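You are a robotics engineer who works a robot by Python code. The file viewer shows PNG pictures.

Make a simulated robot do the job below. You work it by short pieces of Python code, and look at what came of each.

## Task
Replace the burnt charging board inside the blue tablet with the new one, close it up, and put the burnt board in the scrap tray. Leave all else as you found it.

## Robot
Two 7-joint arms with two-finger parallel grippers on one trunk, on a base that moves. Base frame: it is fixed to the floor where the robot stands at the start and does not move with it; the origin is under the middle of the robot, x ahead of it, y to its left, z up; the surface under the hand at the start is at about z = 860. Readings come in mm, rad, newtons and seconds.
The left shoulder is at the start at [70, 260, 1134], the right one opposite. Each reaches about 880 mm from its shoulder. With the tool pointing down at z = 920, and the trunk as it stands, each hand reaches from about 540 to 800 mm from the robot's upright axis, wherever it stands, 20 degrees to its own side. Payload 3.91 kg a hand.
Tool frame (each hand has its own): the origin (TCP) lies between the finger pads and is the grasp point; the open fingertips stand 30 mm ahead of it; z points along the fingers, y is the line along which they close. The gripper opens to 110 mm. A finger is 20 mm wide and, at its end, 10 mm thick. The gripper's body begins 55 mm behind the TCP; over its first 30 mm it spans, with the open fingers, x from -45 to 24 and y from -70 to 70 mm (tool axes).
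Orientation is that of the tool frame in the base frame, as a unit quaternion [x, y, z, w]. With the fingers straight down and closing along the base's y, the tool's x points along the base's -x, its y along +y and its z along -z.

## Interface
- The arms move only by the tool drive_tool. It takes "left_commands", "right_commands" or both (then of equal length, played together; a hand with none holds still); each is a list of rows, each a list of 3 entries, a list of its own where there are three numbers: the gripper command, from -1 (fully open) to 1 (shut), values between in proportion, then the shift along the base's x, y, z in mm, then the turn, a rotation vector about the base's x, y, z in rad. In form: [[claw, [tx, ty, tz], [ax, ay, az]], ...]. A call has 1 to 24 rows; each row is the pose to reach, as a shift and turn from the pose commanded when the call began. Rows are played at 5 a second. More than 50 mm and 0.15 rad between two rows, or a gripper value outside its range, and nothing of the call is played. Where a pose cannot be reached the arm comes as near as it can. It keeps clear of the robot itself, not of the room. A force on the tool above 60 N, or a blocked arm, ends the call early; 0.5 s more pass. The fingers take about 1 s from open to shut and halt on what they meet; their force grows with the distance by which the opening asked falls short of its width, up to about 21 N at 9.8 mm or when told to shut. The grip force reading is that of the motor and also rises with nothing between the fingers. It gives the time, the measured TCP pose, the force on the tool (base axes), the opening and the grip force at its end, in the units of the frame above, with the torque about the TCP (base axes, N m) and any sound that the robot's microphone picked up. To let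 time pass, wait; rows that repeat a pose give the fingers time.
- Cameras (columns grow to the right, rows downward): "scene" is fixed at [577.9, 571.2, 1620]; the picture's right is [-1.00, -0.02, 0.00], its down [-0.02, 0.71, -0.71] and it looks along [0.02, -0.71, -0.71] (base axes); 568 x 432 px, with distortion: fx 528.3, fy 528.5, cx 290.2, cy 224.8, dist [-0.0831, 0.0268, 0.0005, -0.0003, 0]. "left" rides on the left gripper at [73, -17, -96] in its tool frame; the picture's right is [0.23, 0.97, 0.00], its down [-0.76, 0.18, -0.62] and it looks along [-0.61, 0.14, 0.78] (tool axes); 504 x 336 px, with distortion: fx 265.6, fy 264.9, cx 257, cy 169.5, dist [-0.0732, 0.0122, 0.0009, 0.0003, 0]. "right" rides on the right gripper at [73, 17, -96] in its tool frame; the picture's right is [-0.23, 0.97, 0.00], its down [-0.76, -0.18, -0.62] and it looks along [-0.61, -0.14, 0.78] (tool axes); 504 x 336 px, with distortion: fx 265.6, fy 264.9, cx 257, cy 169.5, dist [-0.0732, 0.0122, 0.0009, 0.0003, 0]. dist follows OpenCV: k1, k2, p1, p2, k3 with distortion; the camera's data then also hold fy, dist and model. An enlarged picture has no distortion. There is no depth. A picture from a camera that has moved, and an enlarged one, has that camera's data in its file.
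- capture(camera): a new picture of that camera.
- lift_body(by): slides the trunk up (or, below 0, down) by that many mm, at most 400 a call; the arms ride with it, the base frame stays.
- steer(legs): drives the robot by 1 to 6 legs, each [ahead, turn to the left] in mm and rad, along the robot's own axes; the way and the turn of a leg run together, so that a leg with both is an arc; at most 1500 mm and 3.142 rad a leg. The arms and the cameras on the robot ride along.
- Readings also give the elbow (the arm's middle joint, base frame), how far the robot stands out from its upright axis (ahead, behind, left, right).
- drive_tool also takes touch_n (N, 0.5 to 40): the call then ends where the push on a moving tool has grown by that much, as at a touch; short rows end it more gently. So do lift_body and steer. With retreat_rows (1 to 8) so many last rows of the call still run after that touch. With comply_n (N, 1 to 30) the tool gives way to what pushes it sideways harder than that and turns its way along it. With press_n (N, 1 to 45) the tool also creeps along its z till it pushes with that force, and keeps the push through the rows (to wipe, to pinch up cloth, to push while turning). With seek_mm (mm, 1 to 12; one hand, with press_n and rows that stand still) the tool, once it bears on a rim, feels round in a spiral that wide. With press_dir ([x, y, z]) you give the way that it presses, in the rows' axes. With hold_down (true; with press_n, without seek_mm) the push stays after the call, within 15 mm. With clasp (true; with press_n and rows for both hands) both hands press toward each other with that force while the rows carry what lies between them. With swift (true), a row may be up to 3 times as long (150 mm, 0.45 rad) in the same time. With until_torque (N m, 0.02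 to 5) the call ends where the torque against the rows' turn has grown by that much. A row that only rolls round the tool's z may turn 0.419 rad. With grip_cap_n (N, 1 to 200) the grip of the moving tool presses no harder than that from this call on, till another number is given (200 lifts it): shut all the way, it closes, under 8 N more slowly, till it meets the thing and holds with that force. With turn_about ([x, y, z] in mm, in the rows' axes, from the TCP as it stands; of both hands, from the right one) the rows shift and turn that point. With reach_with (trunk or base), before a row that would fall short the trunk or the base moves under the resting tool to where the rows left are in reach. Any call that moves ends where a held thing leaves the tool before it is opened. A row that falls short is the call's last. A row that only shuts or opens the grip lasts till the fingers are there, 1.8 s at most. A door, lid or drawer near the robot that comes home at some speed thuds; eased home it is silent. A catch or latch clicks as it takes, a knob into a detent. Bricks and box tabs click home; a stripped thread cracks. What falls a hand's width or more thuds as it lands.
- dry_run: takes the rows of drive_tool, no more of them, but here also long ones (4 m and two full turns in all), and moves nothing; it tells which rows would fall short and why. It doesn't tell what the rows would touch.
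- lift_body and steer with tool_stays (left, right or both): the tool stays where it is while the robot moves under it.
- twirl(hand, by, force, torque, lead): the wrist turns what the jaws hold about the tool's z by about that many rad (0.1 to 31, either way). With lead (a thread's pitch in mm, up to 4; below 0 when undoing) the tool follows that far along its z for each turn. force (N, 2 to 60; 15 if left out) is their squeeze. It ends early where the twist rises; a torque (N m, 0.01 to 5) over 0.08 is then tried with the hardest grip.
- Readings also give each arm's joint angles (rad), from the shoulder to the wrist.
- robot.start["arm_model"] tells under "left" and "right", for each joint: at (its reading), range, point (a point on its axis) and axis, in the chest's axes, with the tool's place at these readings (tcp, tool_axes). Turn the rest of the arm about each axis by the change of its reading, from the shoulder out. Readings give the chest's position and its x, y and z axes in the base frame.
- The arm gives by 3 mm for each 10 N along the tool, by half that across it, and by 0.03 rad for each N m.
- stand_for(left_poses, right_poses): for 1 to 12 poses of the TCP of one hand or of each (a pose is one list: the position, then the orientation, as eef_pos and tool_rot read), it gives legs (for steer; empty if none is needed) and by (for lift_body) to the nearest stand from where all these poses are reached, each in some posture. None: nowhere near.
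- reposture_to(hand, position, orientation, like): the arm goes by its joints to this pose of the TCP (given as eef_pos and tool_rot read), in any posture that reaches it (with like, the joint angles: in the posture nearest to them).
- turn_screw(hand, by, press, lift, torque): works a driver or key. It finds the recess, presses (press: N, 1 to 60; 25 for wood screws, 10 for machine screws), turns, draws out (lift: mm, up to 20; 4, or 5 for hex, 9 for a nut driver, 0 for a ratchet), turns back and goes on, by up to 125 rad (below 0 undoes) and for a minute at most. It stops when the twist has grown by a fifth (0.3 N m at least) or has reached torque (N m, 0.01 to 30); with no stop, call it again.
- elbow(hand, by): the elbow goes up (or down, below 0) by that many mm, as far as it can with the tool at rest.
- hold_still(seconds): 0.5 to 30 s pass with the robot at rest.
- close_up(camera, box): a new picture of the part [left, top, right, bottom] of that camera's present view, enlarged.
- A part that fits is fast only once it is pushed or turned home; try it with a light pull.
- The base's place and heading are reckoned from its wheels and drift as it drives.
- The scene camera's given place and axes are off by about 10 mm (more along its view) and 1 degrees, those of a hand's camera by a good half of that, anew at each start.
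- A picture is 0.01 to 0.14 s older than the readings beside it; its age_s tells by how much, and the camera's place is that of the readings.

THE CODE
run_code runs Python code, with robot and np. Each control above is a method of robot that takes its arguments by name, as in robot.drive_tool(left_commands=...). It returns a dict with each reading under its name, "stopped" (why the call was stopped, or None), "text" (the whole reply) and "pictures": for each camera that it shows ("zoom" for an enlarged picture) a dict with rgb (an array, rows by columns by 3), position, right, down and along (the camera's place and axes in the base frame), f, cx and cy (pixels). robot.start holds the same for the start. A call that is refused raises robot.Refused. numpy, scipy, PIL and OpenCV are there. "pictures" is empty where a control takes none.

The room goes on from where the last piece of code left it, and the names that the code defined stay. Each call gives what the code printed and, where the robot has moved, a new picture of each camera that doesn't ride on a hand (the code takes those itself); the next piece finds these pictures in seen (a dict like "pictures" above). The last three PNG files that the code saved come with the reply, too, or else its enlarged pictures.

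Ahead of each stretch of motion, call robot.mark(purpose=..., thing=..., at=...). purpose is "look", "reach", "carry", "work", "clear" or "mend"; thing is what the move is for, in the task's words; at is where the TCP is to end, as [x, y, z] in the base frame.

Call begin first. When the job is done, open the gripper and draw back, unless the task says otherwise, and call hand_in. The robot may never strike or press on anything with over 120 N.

Request:
begin()

```text
The code runs in /workdir/runs/start0.
t: 0.0
left_eef_pos: [316.2, -30.5, 1048.5]
left_tool_rot: [0.0, 1.0, 0.0, -0.001]
left_ft_force: [0.2, 0.3, -0.4]
left_ft_torque: [0.0, 0.0, 0.01]
left_width: 110.0
left_grasp_force: 0.0
left_joint angles: [2.203, -0.063, -1.524, 2.087, -1.227, 0.539, -2.45]
left_elbow: [375.4, 205.9, 1357.6]
right_eef_pos: [348.3, -529.0, 1035.4]
right_tool_rot: [0.001, 1.0, -0.001, 0.001]
right_ft_force: [0.6, -0.6, -1.0]
right_ft_torque: [0.01, 0.02, -0.01]
right_width: 109.8
right_grasp_force: 0.1
right_joint angles: [-0.045, 2.194, -0.002, 2.08, -1.19, 0.508, 2.196]
right_elbow: [108.8, -567.3, 1353.3]
trunk travel left (down, up): [-644.0, 296.0]
robot x, y, heading: [-1.1, -3.6, -0.0]
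stands out: [456.0, 284.0, 323.0, 650.0]
chest position: [-0.1, -0.1, 1133.4]
chest axes: [[1.0, 0.0, -0.0001], [0.0, 1.0, 0.0003], [0.0001, -0.0003, 1.0]]
at 0 s; pictures: scene
```

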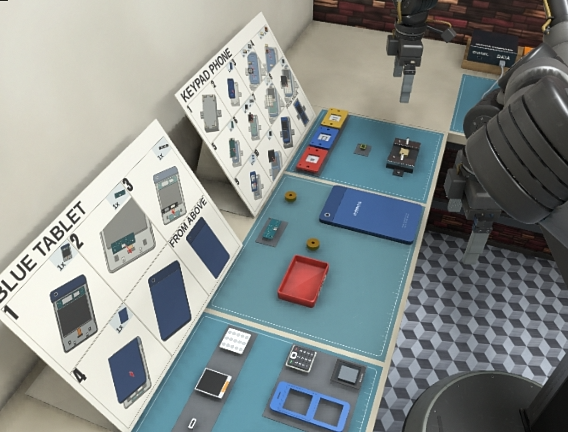

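```python
from PIL import Image
import cv2
def save(p,name):
    Image.fromarray(p['rgb']).save(name)
print(robot.start.keys())
print({k:v for k,v in robot.start['pictures']['scene'].items() if k!='rgb'})
r=robot.close_up(camera='scene',box=[0,110,250,432]); save(r['pictures']['zoom'],'a.png'); print(r['pictures']['zoom']['rgb'].shape)
r=robot.close_up(camera='scene',box=[240,170,440,320]); save(r['pictures']['zoom'],'b.png')
print(r['text'])
print(robot.start['arm_model'])
```

```text
dict_keys(['stopped', 'text', 't', 'left_eef_pos', 'left_tool_rot', 'left_ft_force', 'left_ft_torque', 'left_width', 'left_grasp_force', 'left_joint angles', 'left_elbow', 'right_eef_pos', 'right_tool_rot', 'right_ft_force', 'right_ft_torque', 'right_width', 'right_grasp_force', 'right_joint angles', 'right_elbow', 'trunk travel left (down, up)', 'robot x, y, heading', 'stands out', 'chest position', 'chest axes', 'pictures', 'arm_model'])
{'position': array([ 577.9,  571.2, 1620. ]), 'right': array([-0.9998, -0.0216,  0.    ]), 'down': array([-0.0153,  0.7083, -0.7057]), 'along': array([ 0.0152, -0.7056, -0.7085]), 'f': 528.3, 'cx': 290.2, 'cy': 224.8, 'fy': 528.5, 'dist': array([-0.0831,  0.0268,  0.0005, -0.0003,  0.    ]), 'model': 'radial', 'age_s': 0.065}
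(434, 568, 3)
2.82 times; it has an f, cx and cy of its own
{'left': {'at': [2.20295, -0.06266, -1.5228, 2.08759, -1.22644, 0.53948, -2.44974], 'range': [[-1.15192, 2.96706], [-0.40143, 2.56563], [-2.56563, 2.56563], [0.03491, 2.51327], [-1.46608, 1.46608], [-2.00713, 2.00713], [-3.00197, 3.00197]], 'point': [[69.9, 188.1, 0.0], [69.9, 260.4, 0.0], [161.3, 253.4, 67.0], [372.1, 205.9, 223.3], [284.4, -5.0, 172.0], [315.1, -30.4, 105.5], [315.1, -30.4, 50.5]], 'axis': [[0.0, -1.0, 0.0003], [-0.591, 0.0002, 0.8067], [-0.8051, 0.0624, -0.5899], [0.5879, -0.0481, -0.8075], [-0.661, 0.5468, -0.5138], [0.6373, 0.7706, 0.0001], [-0.0003, 0.0001, 1.0]], 'slides': [False, False, False, False, False, False, False], 'tcp': [315.1, -30.4, -84.5], 'tool_axes': [[-1.0, -0.0008, -0.0003], [-0.0008, 1.0, -0.0001], [0.0003, -0.0001, -1.0]]}, 'right': {'at': [-0.04468, 2.19301, -0.0014, 2.08043, -1.19084, 0.50754, 2.1951], 'range': [[-1.15192, 2.96706], [-0.40143, 2.56563], [-2.56563, 2.56563], [0.03491, 2.51327], [-1.46608, 1.46608], [-2.00713, 2.00713], [-3.00197, 3.00197]], 'point': [[69.9, -187.5, 0.1], [69.9, -259.9, 0.1], [72.8, -352.1, 66.3], [110.7, -567.3, 219.1], [325.9, -497.5, 159.0], [347.9, -528.1, 91.3], [347.9, -528.1, 36.3]], 'axis': [[0.0, -1.0, 0.0003], [-0.999, 0.0, 0.0445], [0.0259, -0.8124, 0.5825], [0.0375, 0.5831, 0.8116], [0.51, -0.7096, 0.4862], [0.812, 0.5837, 0.0002], [0.0002, -0.0001, -1.0]], 'slides': [False, False, False, False, False, False, False], 'tcp': [348.0, -528.1, -98.7], 'tool_axes': [[-1.0, 0.0011, -0.0002], [0.0011, 1.0, -0.0001], [0.0002, -0.0001, -1.0]]}}
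at 0 s; pictures: a.png, b.png
```

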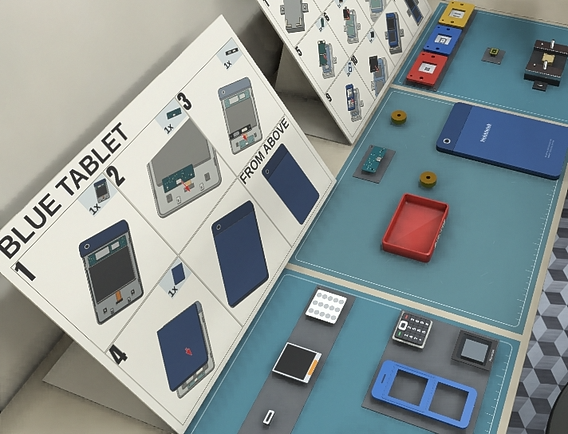

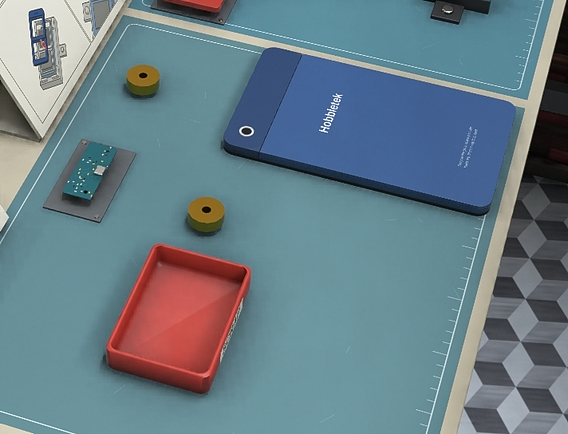

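```python
def zoom(cam,box,name,scale=2):
    r=robot.close_up(camera=cam,box=box); p=r['pictures']['zoom']
    im=Image.fromarray(p['rgb']); im=im.resize((im.width*scale,im.height*scale),Image.LANCZOS); im.save(name); return p
zoom('scene',[20,235,130,360],'a.png')
zoom('scene',[85,180,175,280],'b.png')
zoom('scene',[135,135,215,230],'c.png')
```

```text
at 0 s; pictures: a.png, b.png, c.png
```

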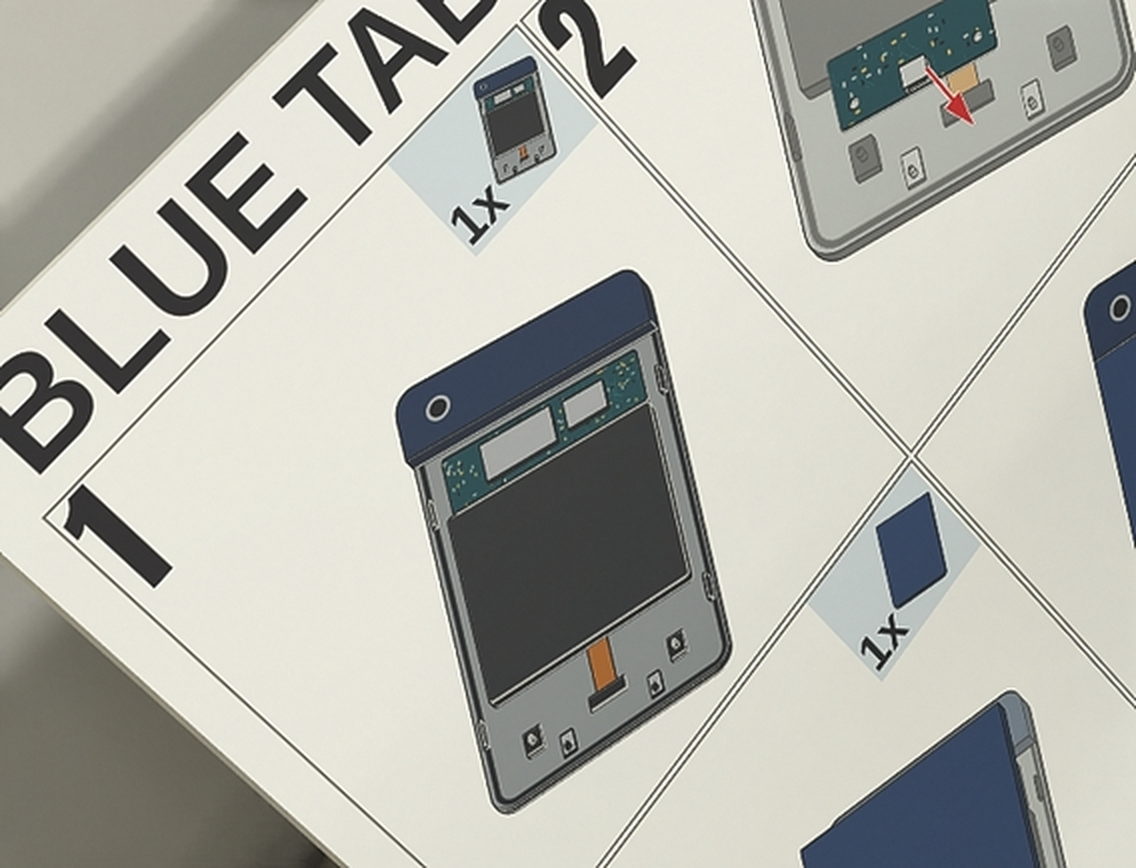

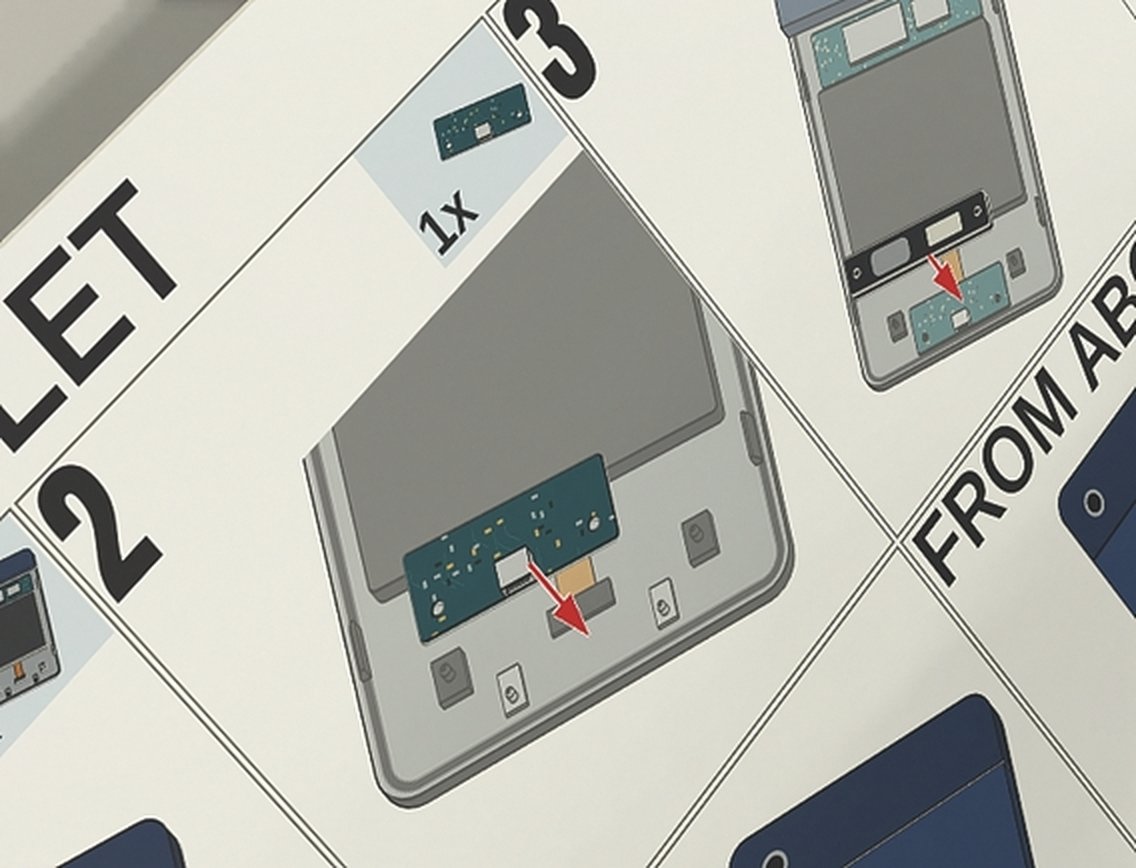

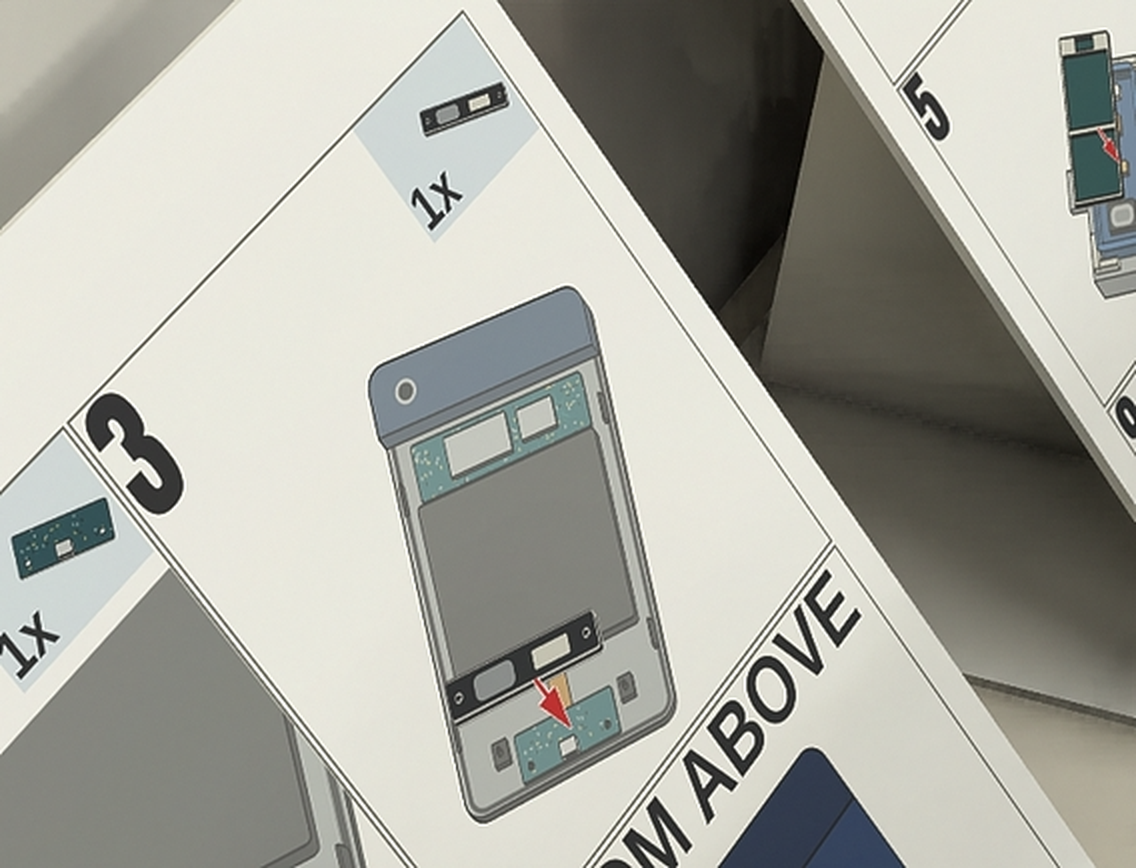

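```python
zoom('scene',[85,300,175,410],'a.png')
zoom('scene',[140,205,240,345],'b.png')
zoom('scene',[245,205,305,255],'c.png')
```

```text
at 0 s; pictures: a.png, b.png, c.png
```

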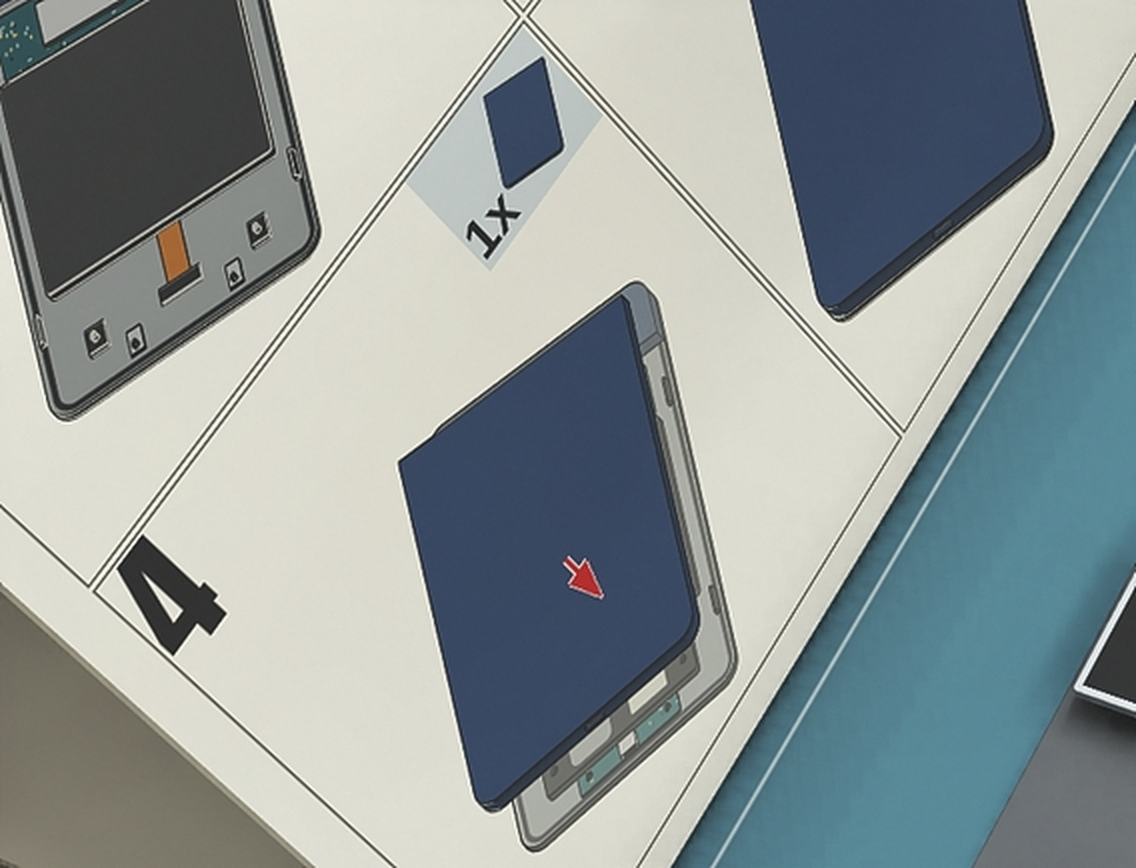

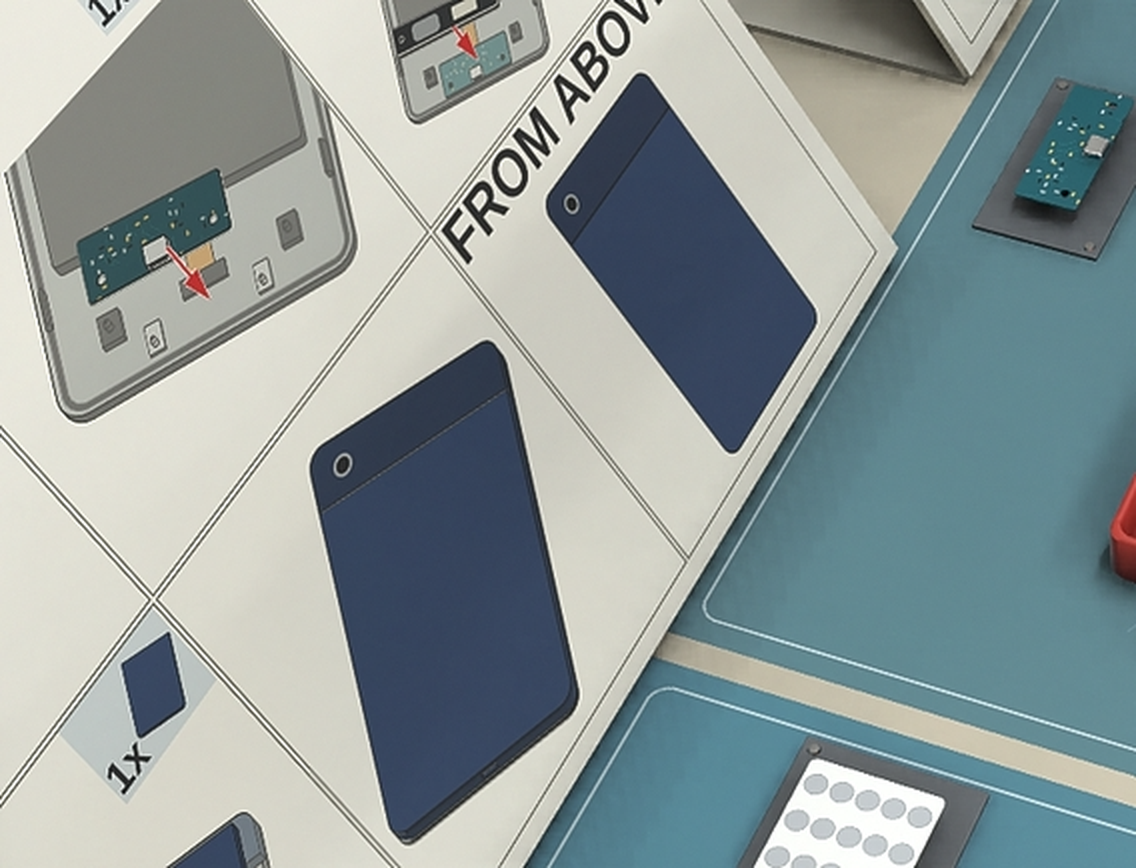

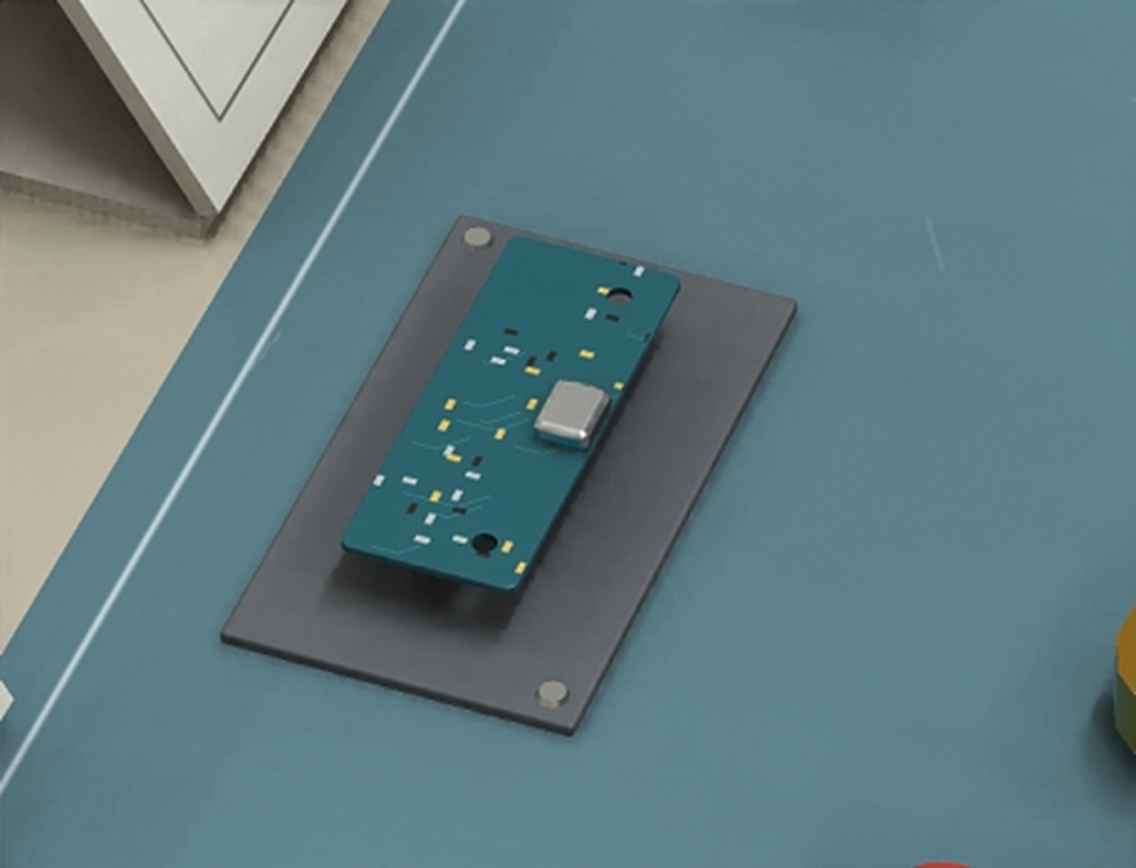

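```python
pT=zoom('scene',[310,175,430,255],'a.png')
def cap(cam,name,scale=2):
    r=robot.capture(camera=cam); p=r['pictures'][cam]
    im=Image.fromarray(p['rgb']); im=im.resize((im.width*scale,im.height*scale),Image.LANCZOS); im.save(name); return p
pl=cap('left','b.png'); pr=cap('right','c.png')
for p in (pT,pl,pr): print({k:v for k,v in p.items() if k!='rgb'})
```

```text
{'position': array([ 577.9,  571.2, 1620. ]), 'right': array([-0.9998, -0.0216,  0.    ]), 'down': array([-0.0153,  0.7083, -0.7057]), 'along': array([ 0.0152, -0.7056, -0.7085]), 'f': 2480.6, 'cx': -93.0, 'cy': 263.3, 'age_s': 0.065}
{'position': array([ 242. ,  -48.2, 1145.3]), 'right': array([-0.2288,  0.9735, -0.001 ]), 'down': array([0.7616, 0.1797, 0.6225]), 'along': array([ 0.6061,  0.1418, -0.7826]), 'f': 265.6, 'cx': 257.0, 'cy': 169.5, 'fy': 264.9, 'dist': array([-0.0732,  0.0122,  0.0009,  0.0003,  0.    ]), 'model': 'radial', 'age_s': 0.08}
{'position': array([ 274.9, -512.5, 1132. ]), 'right': array([2.254e-01, 9.743e-01, 5.000e-04]), 'down': array([ 0.7612, -0.1766,  0.6239]), 'along': array([ 0.6079, -0.1402, -0.7814]), 'f': 265.6, 'cx': 257.0, 'cy': 169.5, 'fy': 264.9, 'dist': array([-0.0732,  0.0122,  0.0009,  0.0003,  0.    ]), 'model': 'radial', 'age_s': 0.077}
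at 0 s; pictures: a.png, b.png, c.png
```

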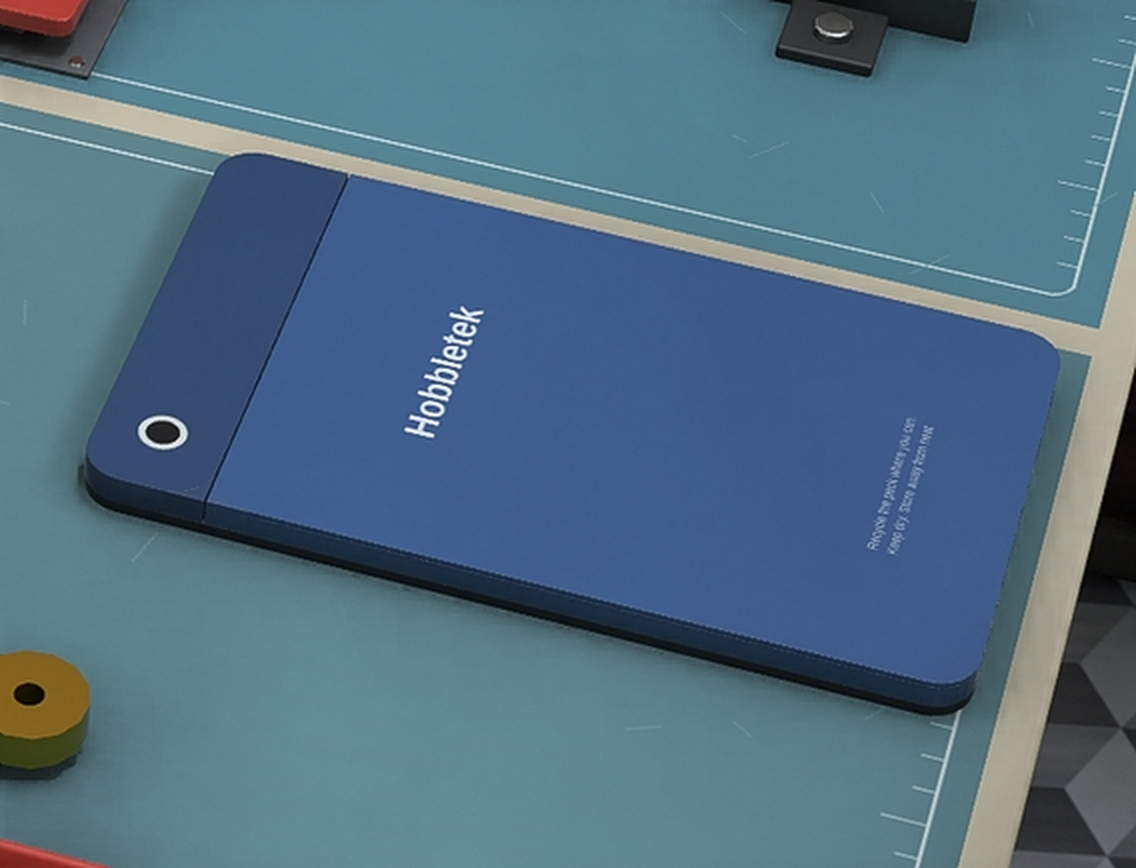

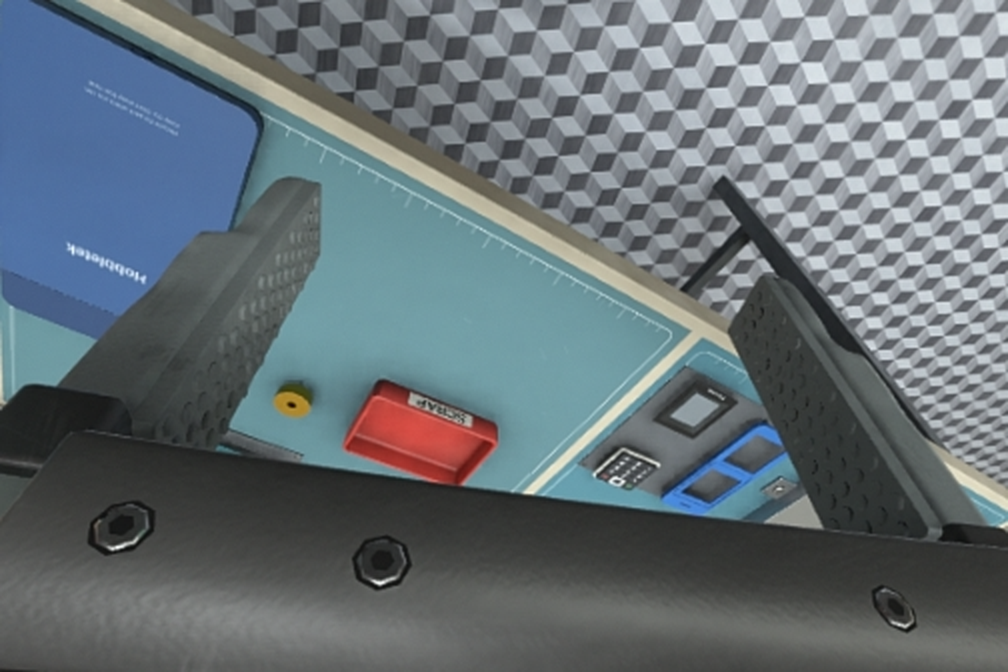

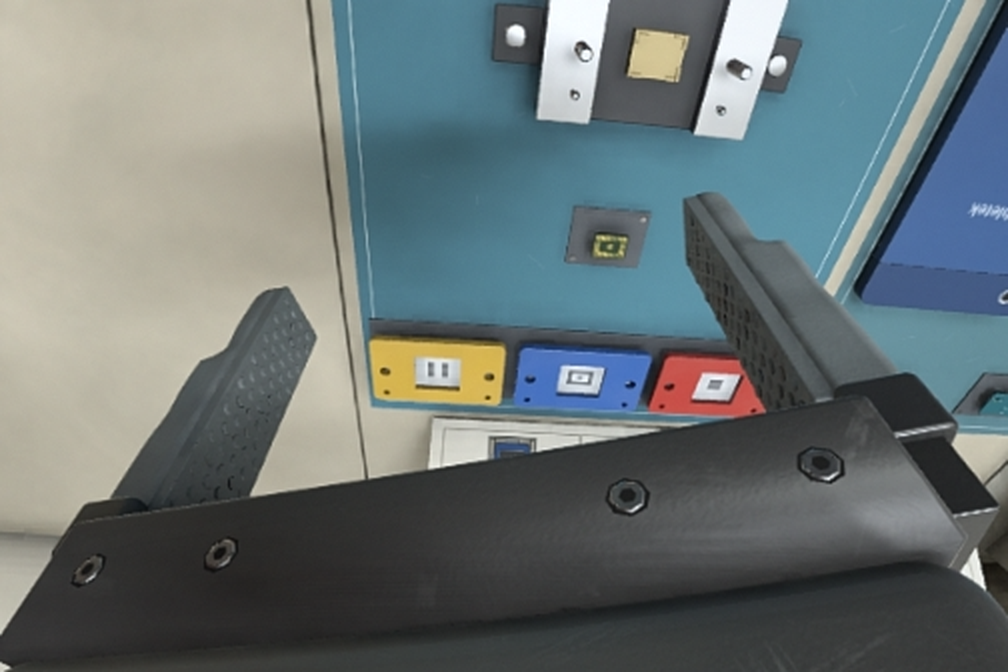

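```python
from scipy.spatial.transform import Rotation as Rot
np.set_printoptions(precision=2,suppress=True,linewidth=160)
def ray(p,u,v,s=1):
    if s!=1: u=(u+0.5)/s-0.5; v=(v+0.5)/s-0.5
    fx=p['f']; fy=p.get('fy',fx)
    if 'dist' in p:
        K=np.array([[fx,0,p['cx']],[0,fy,p['cy']],[0,0,1]])
        x,y=cv2.undistortPoints(np.array([[[u,v]]],float),K,np.array(p['dist'],float))[0,0]
    else:
        x=(u-p['cx'])/fx; y=(v-p['cy'])/fy
    d=np.array(p['along'])+x*np.array(p['right'])+y*np.array(p['down'])
    return np.array(p['position'],float), d/np.linalg.norm(d)
def onz(p,u,v,z,s=1):
    o,d=ray(p,u,v,s); return o+d*(z-o[2])/d[2]
def proj(p,X,s=1):
    X=np.atleast_2d(np.array(X,float))-np.array(p['position'])
    c=np.stack([X@np.array(p['right']),X@np.array(p['down']),X@np.array(p['along'])],1)
    x=c[:,0]/c[:,2]; y=c[:,1]/c[:,2]
    if 'dist' in p:
        k1,k2,p1,p2,k3=p['dist']; r2=x*x+y*y; k=1+k1*r2+k2*r2*r2+k3*r2**3
        x,y=x*k+2*p1*x*y+p2*(r2+2*x*x), y*k+p1*(r2+2*y*y)+2*p2*x*y
    uv=np.stack([p['f']*x+p['cx'],p.get('fy',p['f'])*y+p['cy']],1)
    return (uv+0.5)*s-0.5
def tri(rays):
    A=np.zeros((3,3)); b=np.zeros(3)
    for o,d in rays:
        M=np.eye(3)-np.outer(d,d); A+=M; b+=M@o
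    X=np.linalg.solve(A,b)
    return X,[float(np.linalg.norm(np.cross(X-o,d))) for o,d in rays]
for z in (860,872):
    P=[onz(pT,u,v,z,2) for u,v in [(228,147),(1068,337),(968,692),(76,467),(349,175),(207,499)]]
    print(z,np.array(P)); print([np.linalg.norm(P[i]-P[(i+1)%4]) for i in range(4)],np.linalg.norm(P[4]-P[5]))
ps=robot.start['pictures']['scene']
for n,(u,v) in dict(board=(272,228),tray=(303,279),y1=(313,243),y2=(291,195),matc1=(385,360),matc2=(208,307),matc3=(283,176),matc4=(425,207)).items():
    print(n,onz(ps,u,v,862))
def ortho(p,c,ang,w,h,z,res=4):
    # top-down view: image up = direction ang (base), centre c
    ex=np.array([np.sin(ang),-np.cos(ang),0]); ey=-np.array([np.cos(ang),np.sin(ang),0])
    W=int(w*res);H=int(h*res)
    gu,gv=np.meshgrid((np.arange(W)-W/2)/res,(np.arange(H)-H/2)/res)
    X=np.array([c[0],c[1],z])+gu.reshape(-1,1)*ex+gv.reshape(-1,1)*ey
    uv=proj(p,X).astype(np.float32)
    return cv2.remap(p['rgb'],uv[:,0].reshape(H,W),uv[:,1].reshape(H,W),cv2.INTER_CUBIC)
Image.fromarray(ortho(ps,(500,-150),0,900,700,861,1.2)).save('a.png')
```

```text
860 [[ 500.14 -313.33  860.  ]
 [ 313.78 -252.08  860.  ]
 [ 351.79 -142.2   860.  ]
 [ 537.39 -205.49  860.  ]
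 [ 472.37 -303.97  860.  ]
 [ 509.06 -196.15  860.  ]]
[np.float64(196.16816568051948), np.float64(116.26174390438217), np.float64(196.08741752090444), np.float64(114.09513601096626)] 113.89332335333273
872 [[ 501.37 -299.36  872.  ]
 [ 317.95 -239.08  872.  ]
 [ 355.36 -130.94  872.  ]
 [ 538.03 -193.22  872.  ]
 [ 474.03 -290.16  872.  ]
 [ 510.15 -184.04  872.  ]]
[np.float64(193.070773590827), np.float64(114.42603215852351), np.float64(192.99130040215334), np.float64(112.29363386342457)] 112.09500772143808
board [ 630.6  -173.82  862.  ]
tray [567.59 -43.63 862.  ]
y1 [ 548.43 -134.39  862.  ]
y2 [ 594.39 -273.96  862.  ]
matc1 [433.52 122.64 862.  ]
matc2 [734.33  23.37 862.  ]
matc3 [ 613.54 -337.02  862.  ]
matc4 [ 311.21 -242.81  862.  ]
at 0 s; pictures: a.png
```

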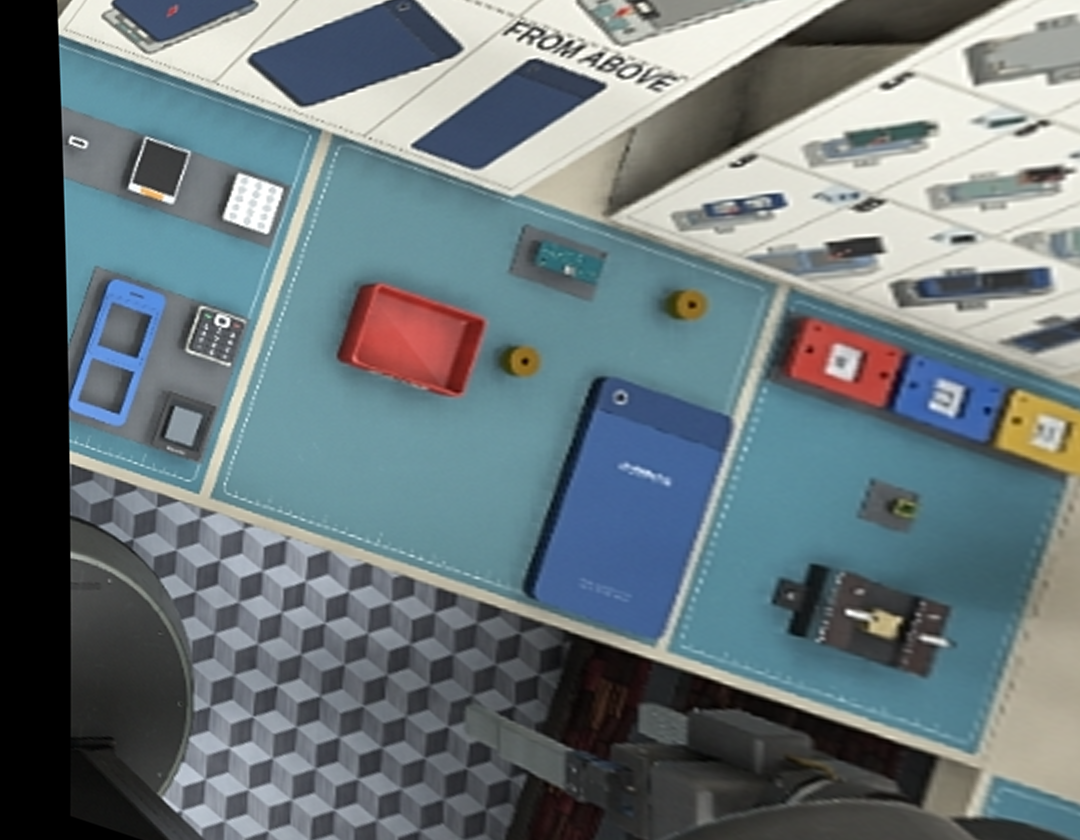

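```python
pL1=zoom('left',[0,0,150,100],'a.png')
pL2=zoom('left',[0,80,180,220],'b.png')
pR1=zoom('right',[390,20,504,180],'c.png')
```

```text
at 0 s; pictures: a.png, b.png, c.png
```

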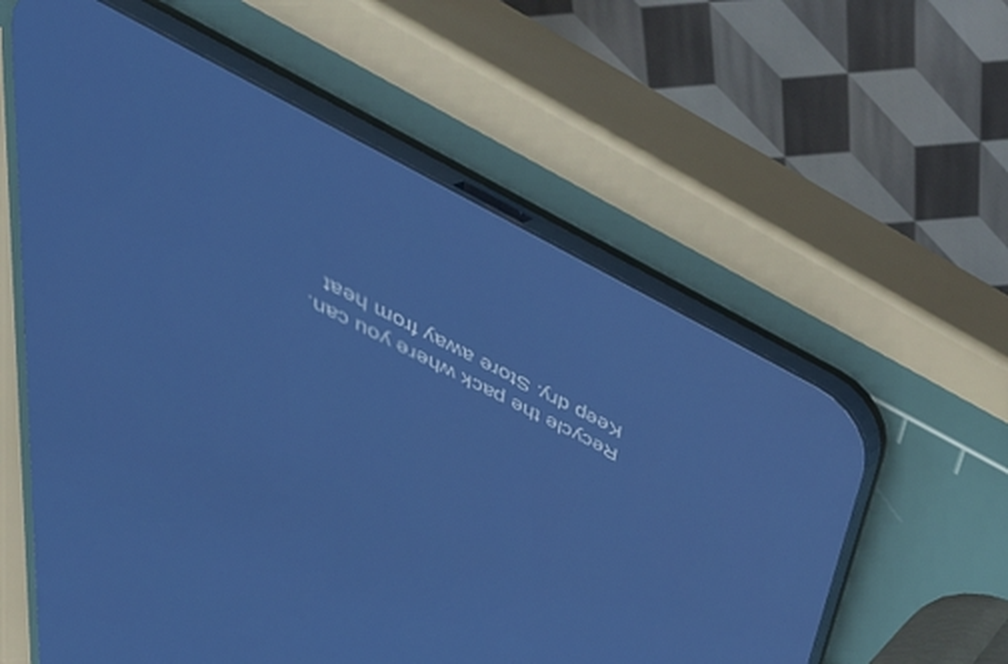

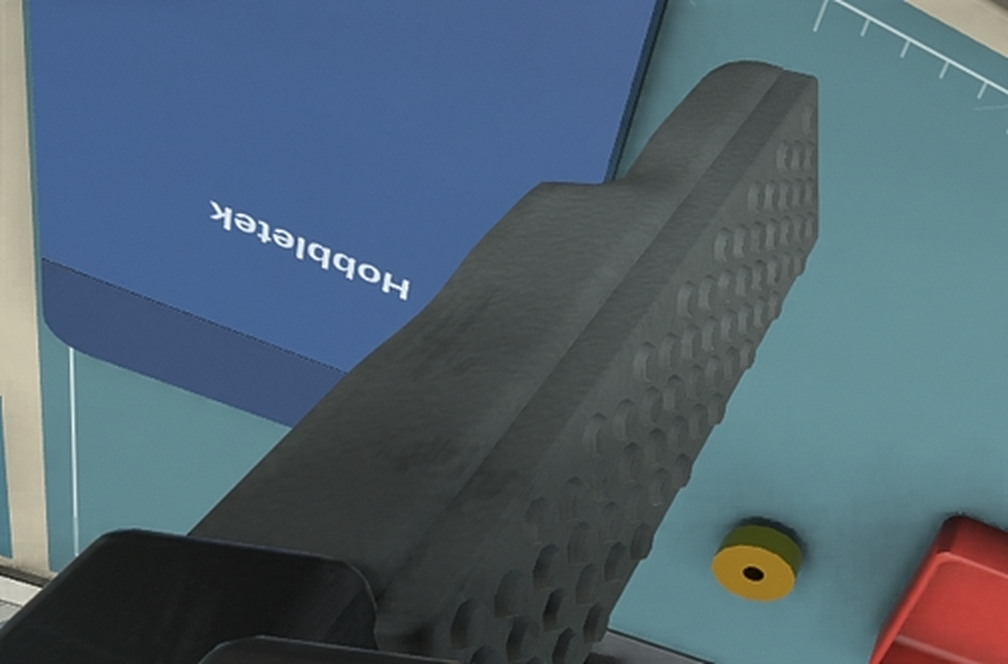

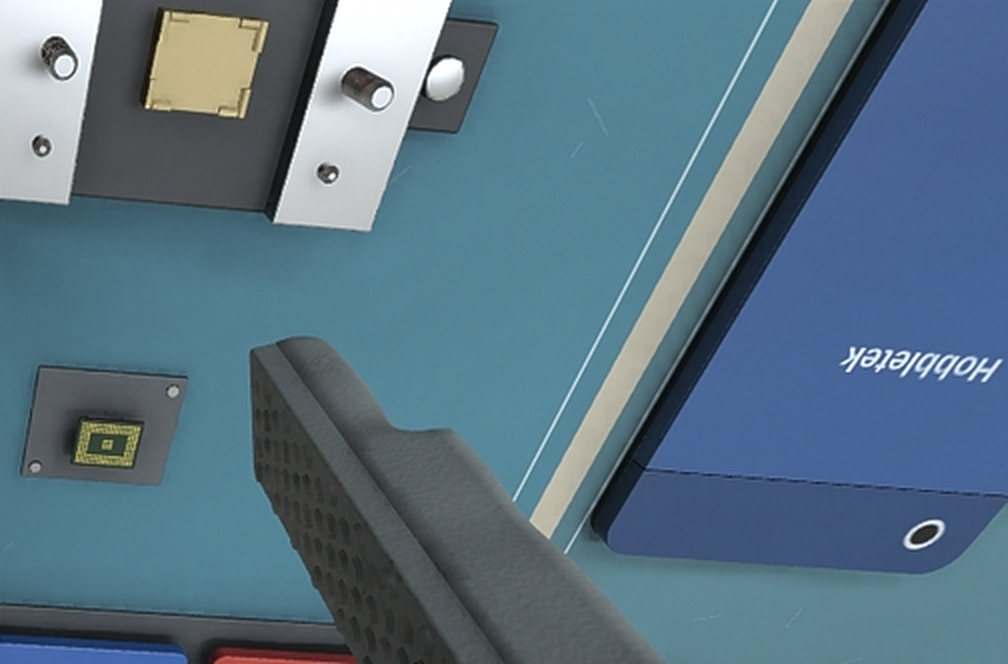

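```python
obs={
 'seamR':[(pT,349,175),(pL2,42,258),(pR1,646,468)],
 'ktop':[(pT,457,310),(pL2,218,231),(pR1,849,373)],
 'Hbot':[(pT,431,439),(pL2,410,280),(pR1,1001,358)],
 'cam':[(pT,162,432),(pR1,924,534)],
 'R':[(pT,877,550),(pL1,618,447)],
 'heat':[(pT,932,426),(pL1,324,277)],
 'yel':[(pT,30,694),(pL2,753,574)],
}
for k,v in obs.items():
    X,e=tri([ray(p,u,w,2) for p,u,w in v]); print(k,X,np.round(e,1), [onz(p,u,w,872,2)[:2] for p,u,w in v])
    if len(v)==3: print('   hands only',tri([ray(p,u,w,2) for p,u,w in v[1:]]))
for z in (865,872,880):
    a=onz(pL1,14,60,z,2); b=onz(pL1,38,660,z,2); c=onz(pL1,858,500,z,2); d=onz(pL1,812,660,z,2)
    t=(b-a)/np.linalg.norm(b-a); n=np.array([-t[1],t[0],0])
    print(z,np.degrees(np.arctan2(t[1],t[0])),(c-a)@n,(d-a)@n, np.linalg.norm(onz(pR1,646,468,z,2)-onz(pR1,1005,494,z,2)))
```

```text
seamR [ 475.86 -328.21  856.43] [14.2 11.   4.3] [array([ 474.03, -290.16]), array([ 471.75, -327.79]), array([ 468.63, -339.99])]
   hands only (array([ 475.97, -334.43,  864.65]), [1.4994675904551669, 1.4994675904548282])
ktop [ 454.74 -278.36  857.57] [13.4 10.3  4.2] [array([ 452.49, -244.99]), array([ 451.88, -279.17]), array([ 449.21, -291.82])]
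   hands only (array([ 455.82, -284.8 ,  864.61]), [1.3791880116231767, 1.379188011623341])
Hbot [ 462.63 -234.88  854.79] [10.8  8.5  3. ] [array([ 461.  , -203.55]), array([ 456.42, -232.82]), array([ 453.73, -252.93])]
   hands only (array([ 463.69, -240.21,  860.25]), [1.542848791278512, 1.542848791278673])
cam [ 523.28 -231.08  851.62] [7. 7.] [array([ 519.2 , -204.48]), array([ 512.81, -251.86])]
R [ 364.26 -205.18  848.29] [7.8 7.8] [array([ 368.78, -171.75]), array([ 359.36, -199.93])]
heat [ 345.77 -249.19  846.56] [9.4 9.4] [array([ 351.93, -209.97]), array([ 341.9 , -241.85])]
yel [ 550.63 -140.23  866.96] [7.3 7.3] [array([ 548.54, -126.2 ]), array([ 552.61, -145.11])]
865 -18.21929833286758 128.01842704860022 128.16724618193857 114.57721710187093
872 -18.21929833286755 124.8213917673295 124.96649440429475 111.57332002429375
880 -18.21929833286757 121.16763716016285 121.30849237270176 108.14029479277703
at 0 s; pictures: none, as the robot has not moved
```

```python
for p in (pL1,pL2,pR1): print(p['rgb'].shape,{k:v for k,v in p.items() if k!='rgb'})
A=np.radians(-18.3)
ims=[ortho(p,(430,-240),A,300,300,868,1.6) for p in (ps,pl,pr,pT,pL2,pR1)]
Image.fromarray(np.vstack([np.hstack(ims[:3]),np.hstack(ims[3:])])).save('a.png')
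```

```text
(332, 504, 3) {'position': array([ 242. ,  -48.2, 1145.3]), 'right': array([-0.23,  0.97, -0.  ]), 'down': array([0.76, 0.18, 0.62]), 'along': array([ 0.61,  0.14, -0.78]), 'f': 760.7, 'cx': 811.9, 'cy': 535.0, 'age_s': 0.08}
(332, 504, 3) {'position': array([ 242. ,  -48.2, 1145.3]), 'right': array([-0.23,  0.97, -0.  ]), 'down': array([0.76, 0.18, 0.62]), 'along': array([ 0.61,  0.14, -0.78]), 'f': 583.1, 'cx': 624.2, 'cy': 213.1, 'age_s': 0.08}
(332, 504, 3) {'position': array([ 274.9, -512.5, 1132. ]), 'right': array([0.23, 0.97, 0.  ]), 'down': array([ 0.76, -0.18,  0.62]), 'along': array([ 0.61, -0.14, -0.78]), 'f': 506.2, 'cx': -38.1, 'cy': 310.8, 'age_s': 0.077}
at 0 s; pictures: a.png
```

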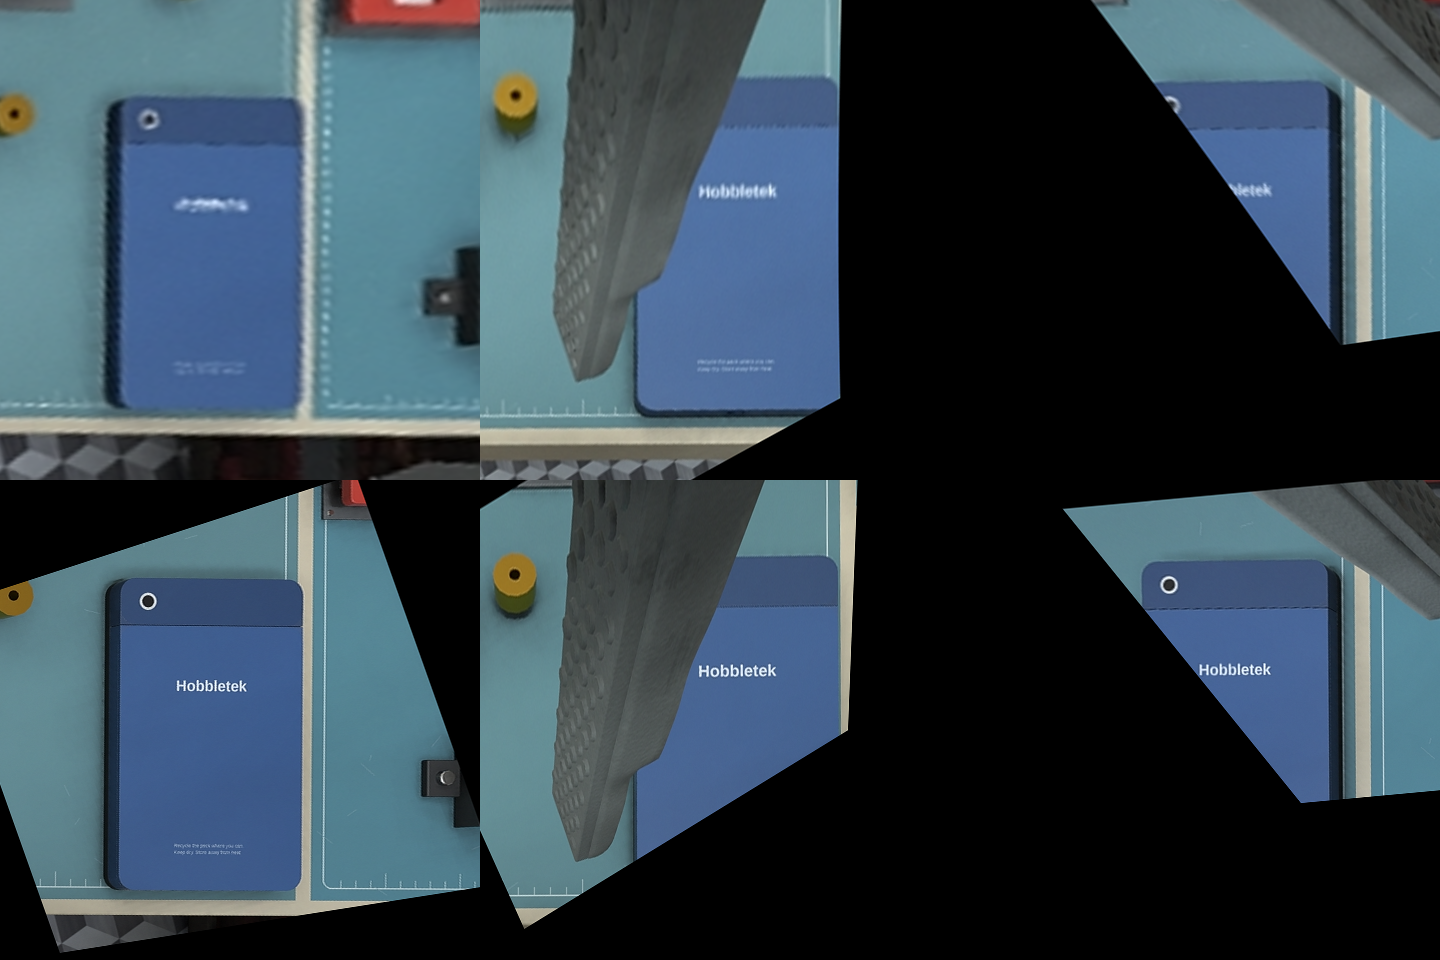

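```python
pa=zoom('scene',[275,180,370,260],'a.png')
pb=zoom('scene',[345,190,440,260],'b.png')
pc=zoom('scene',[400,10,568,150],'c.png')
```

```text
at 0 s; pictures: a.png, b.png, c.png
```

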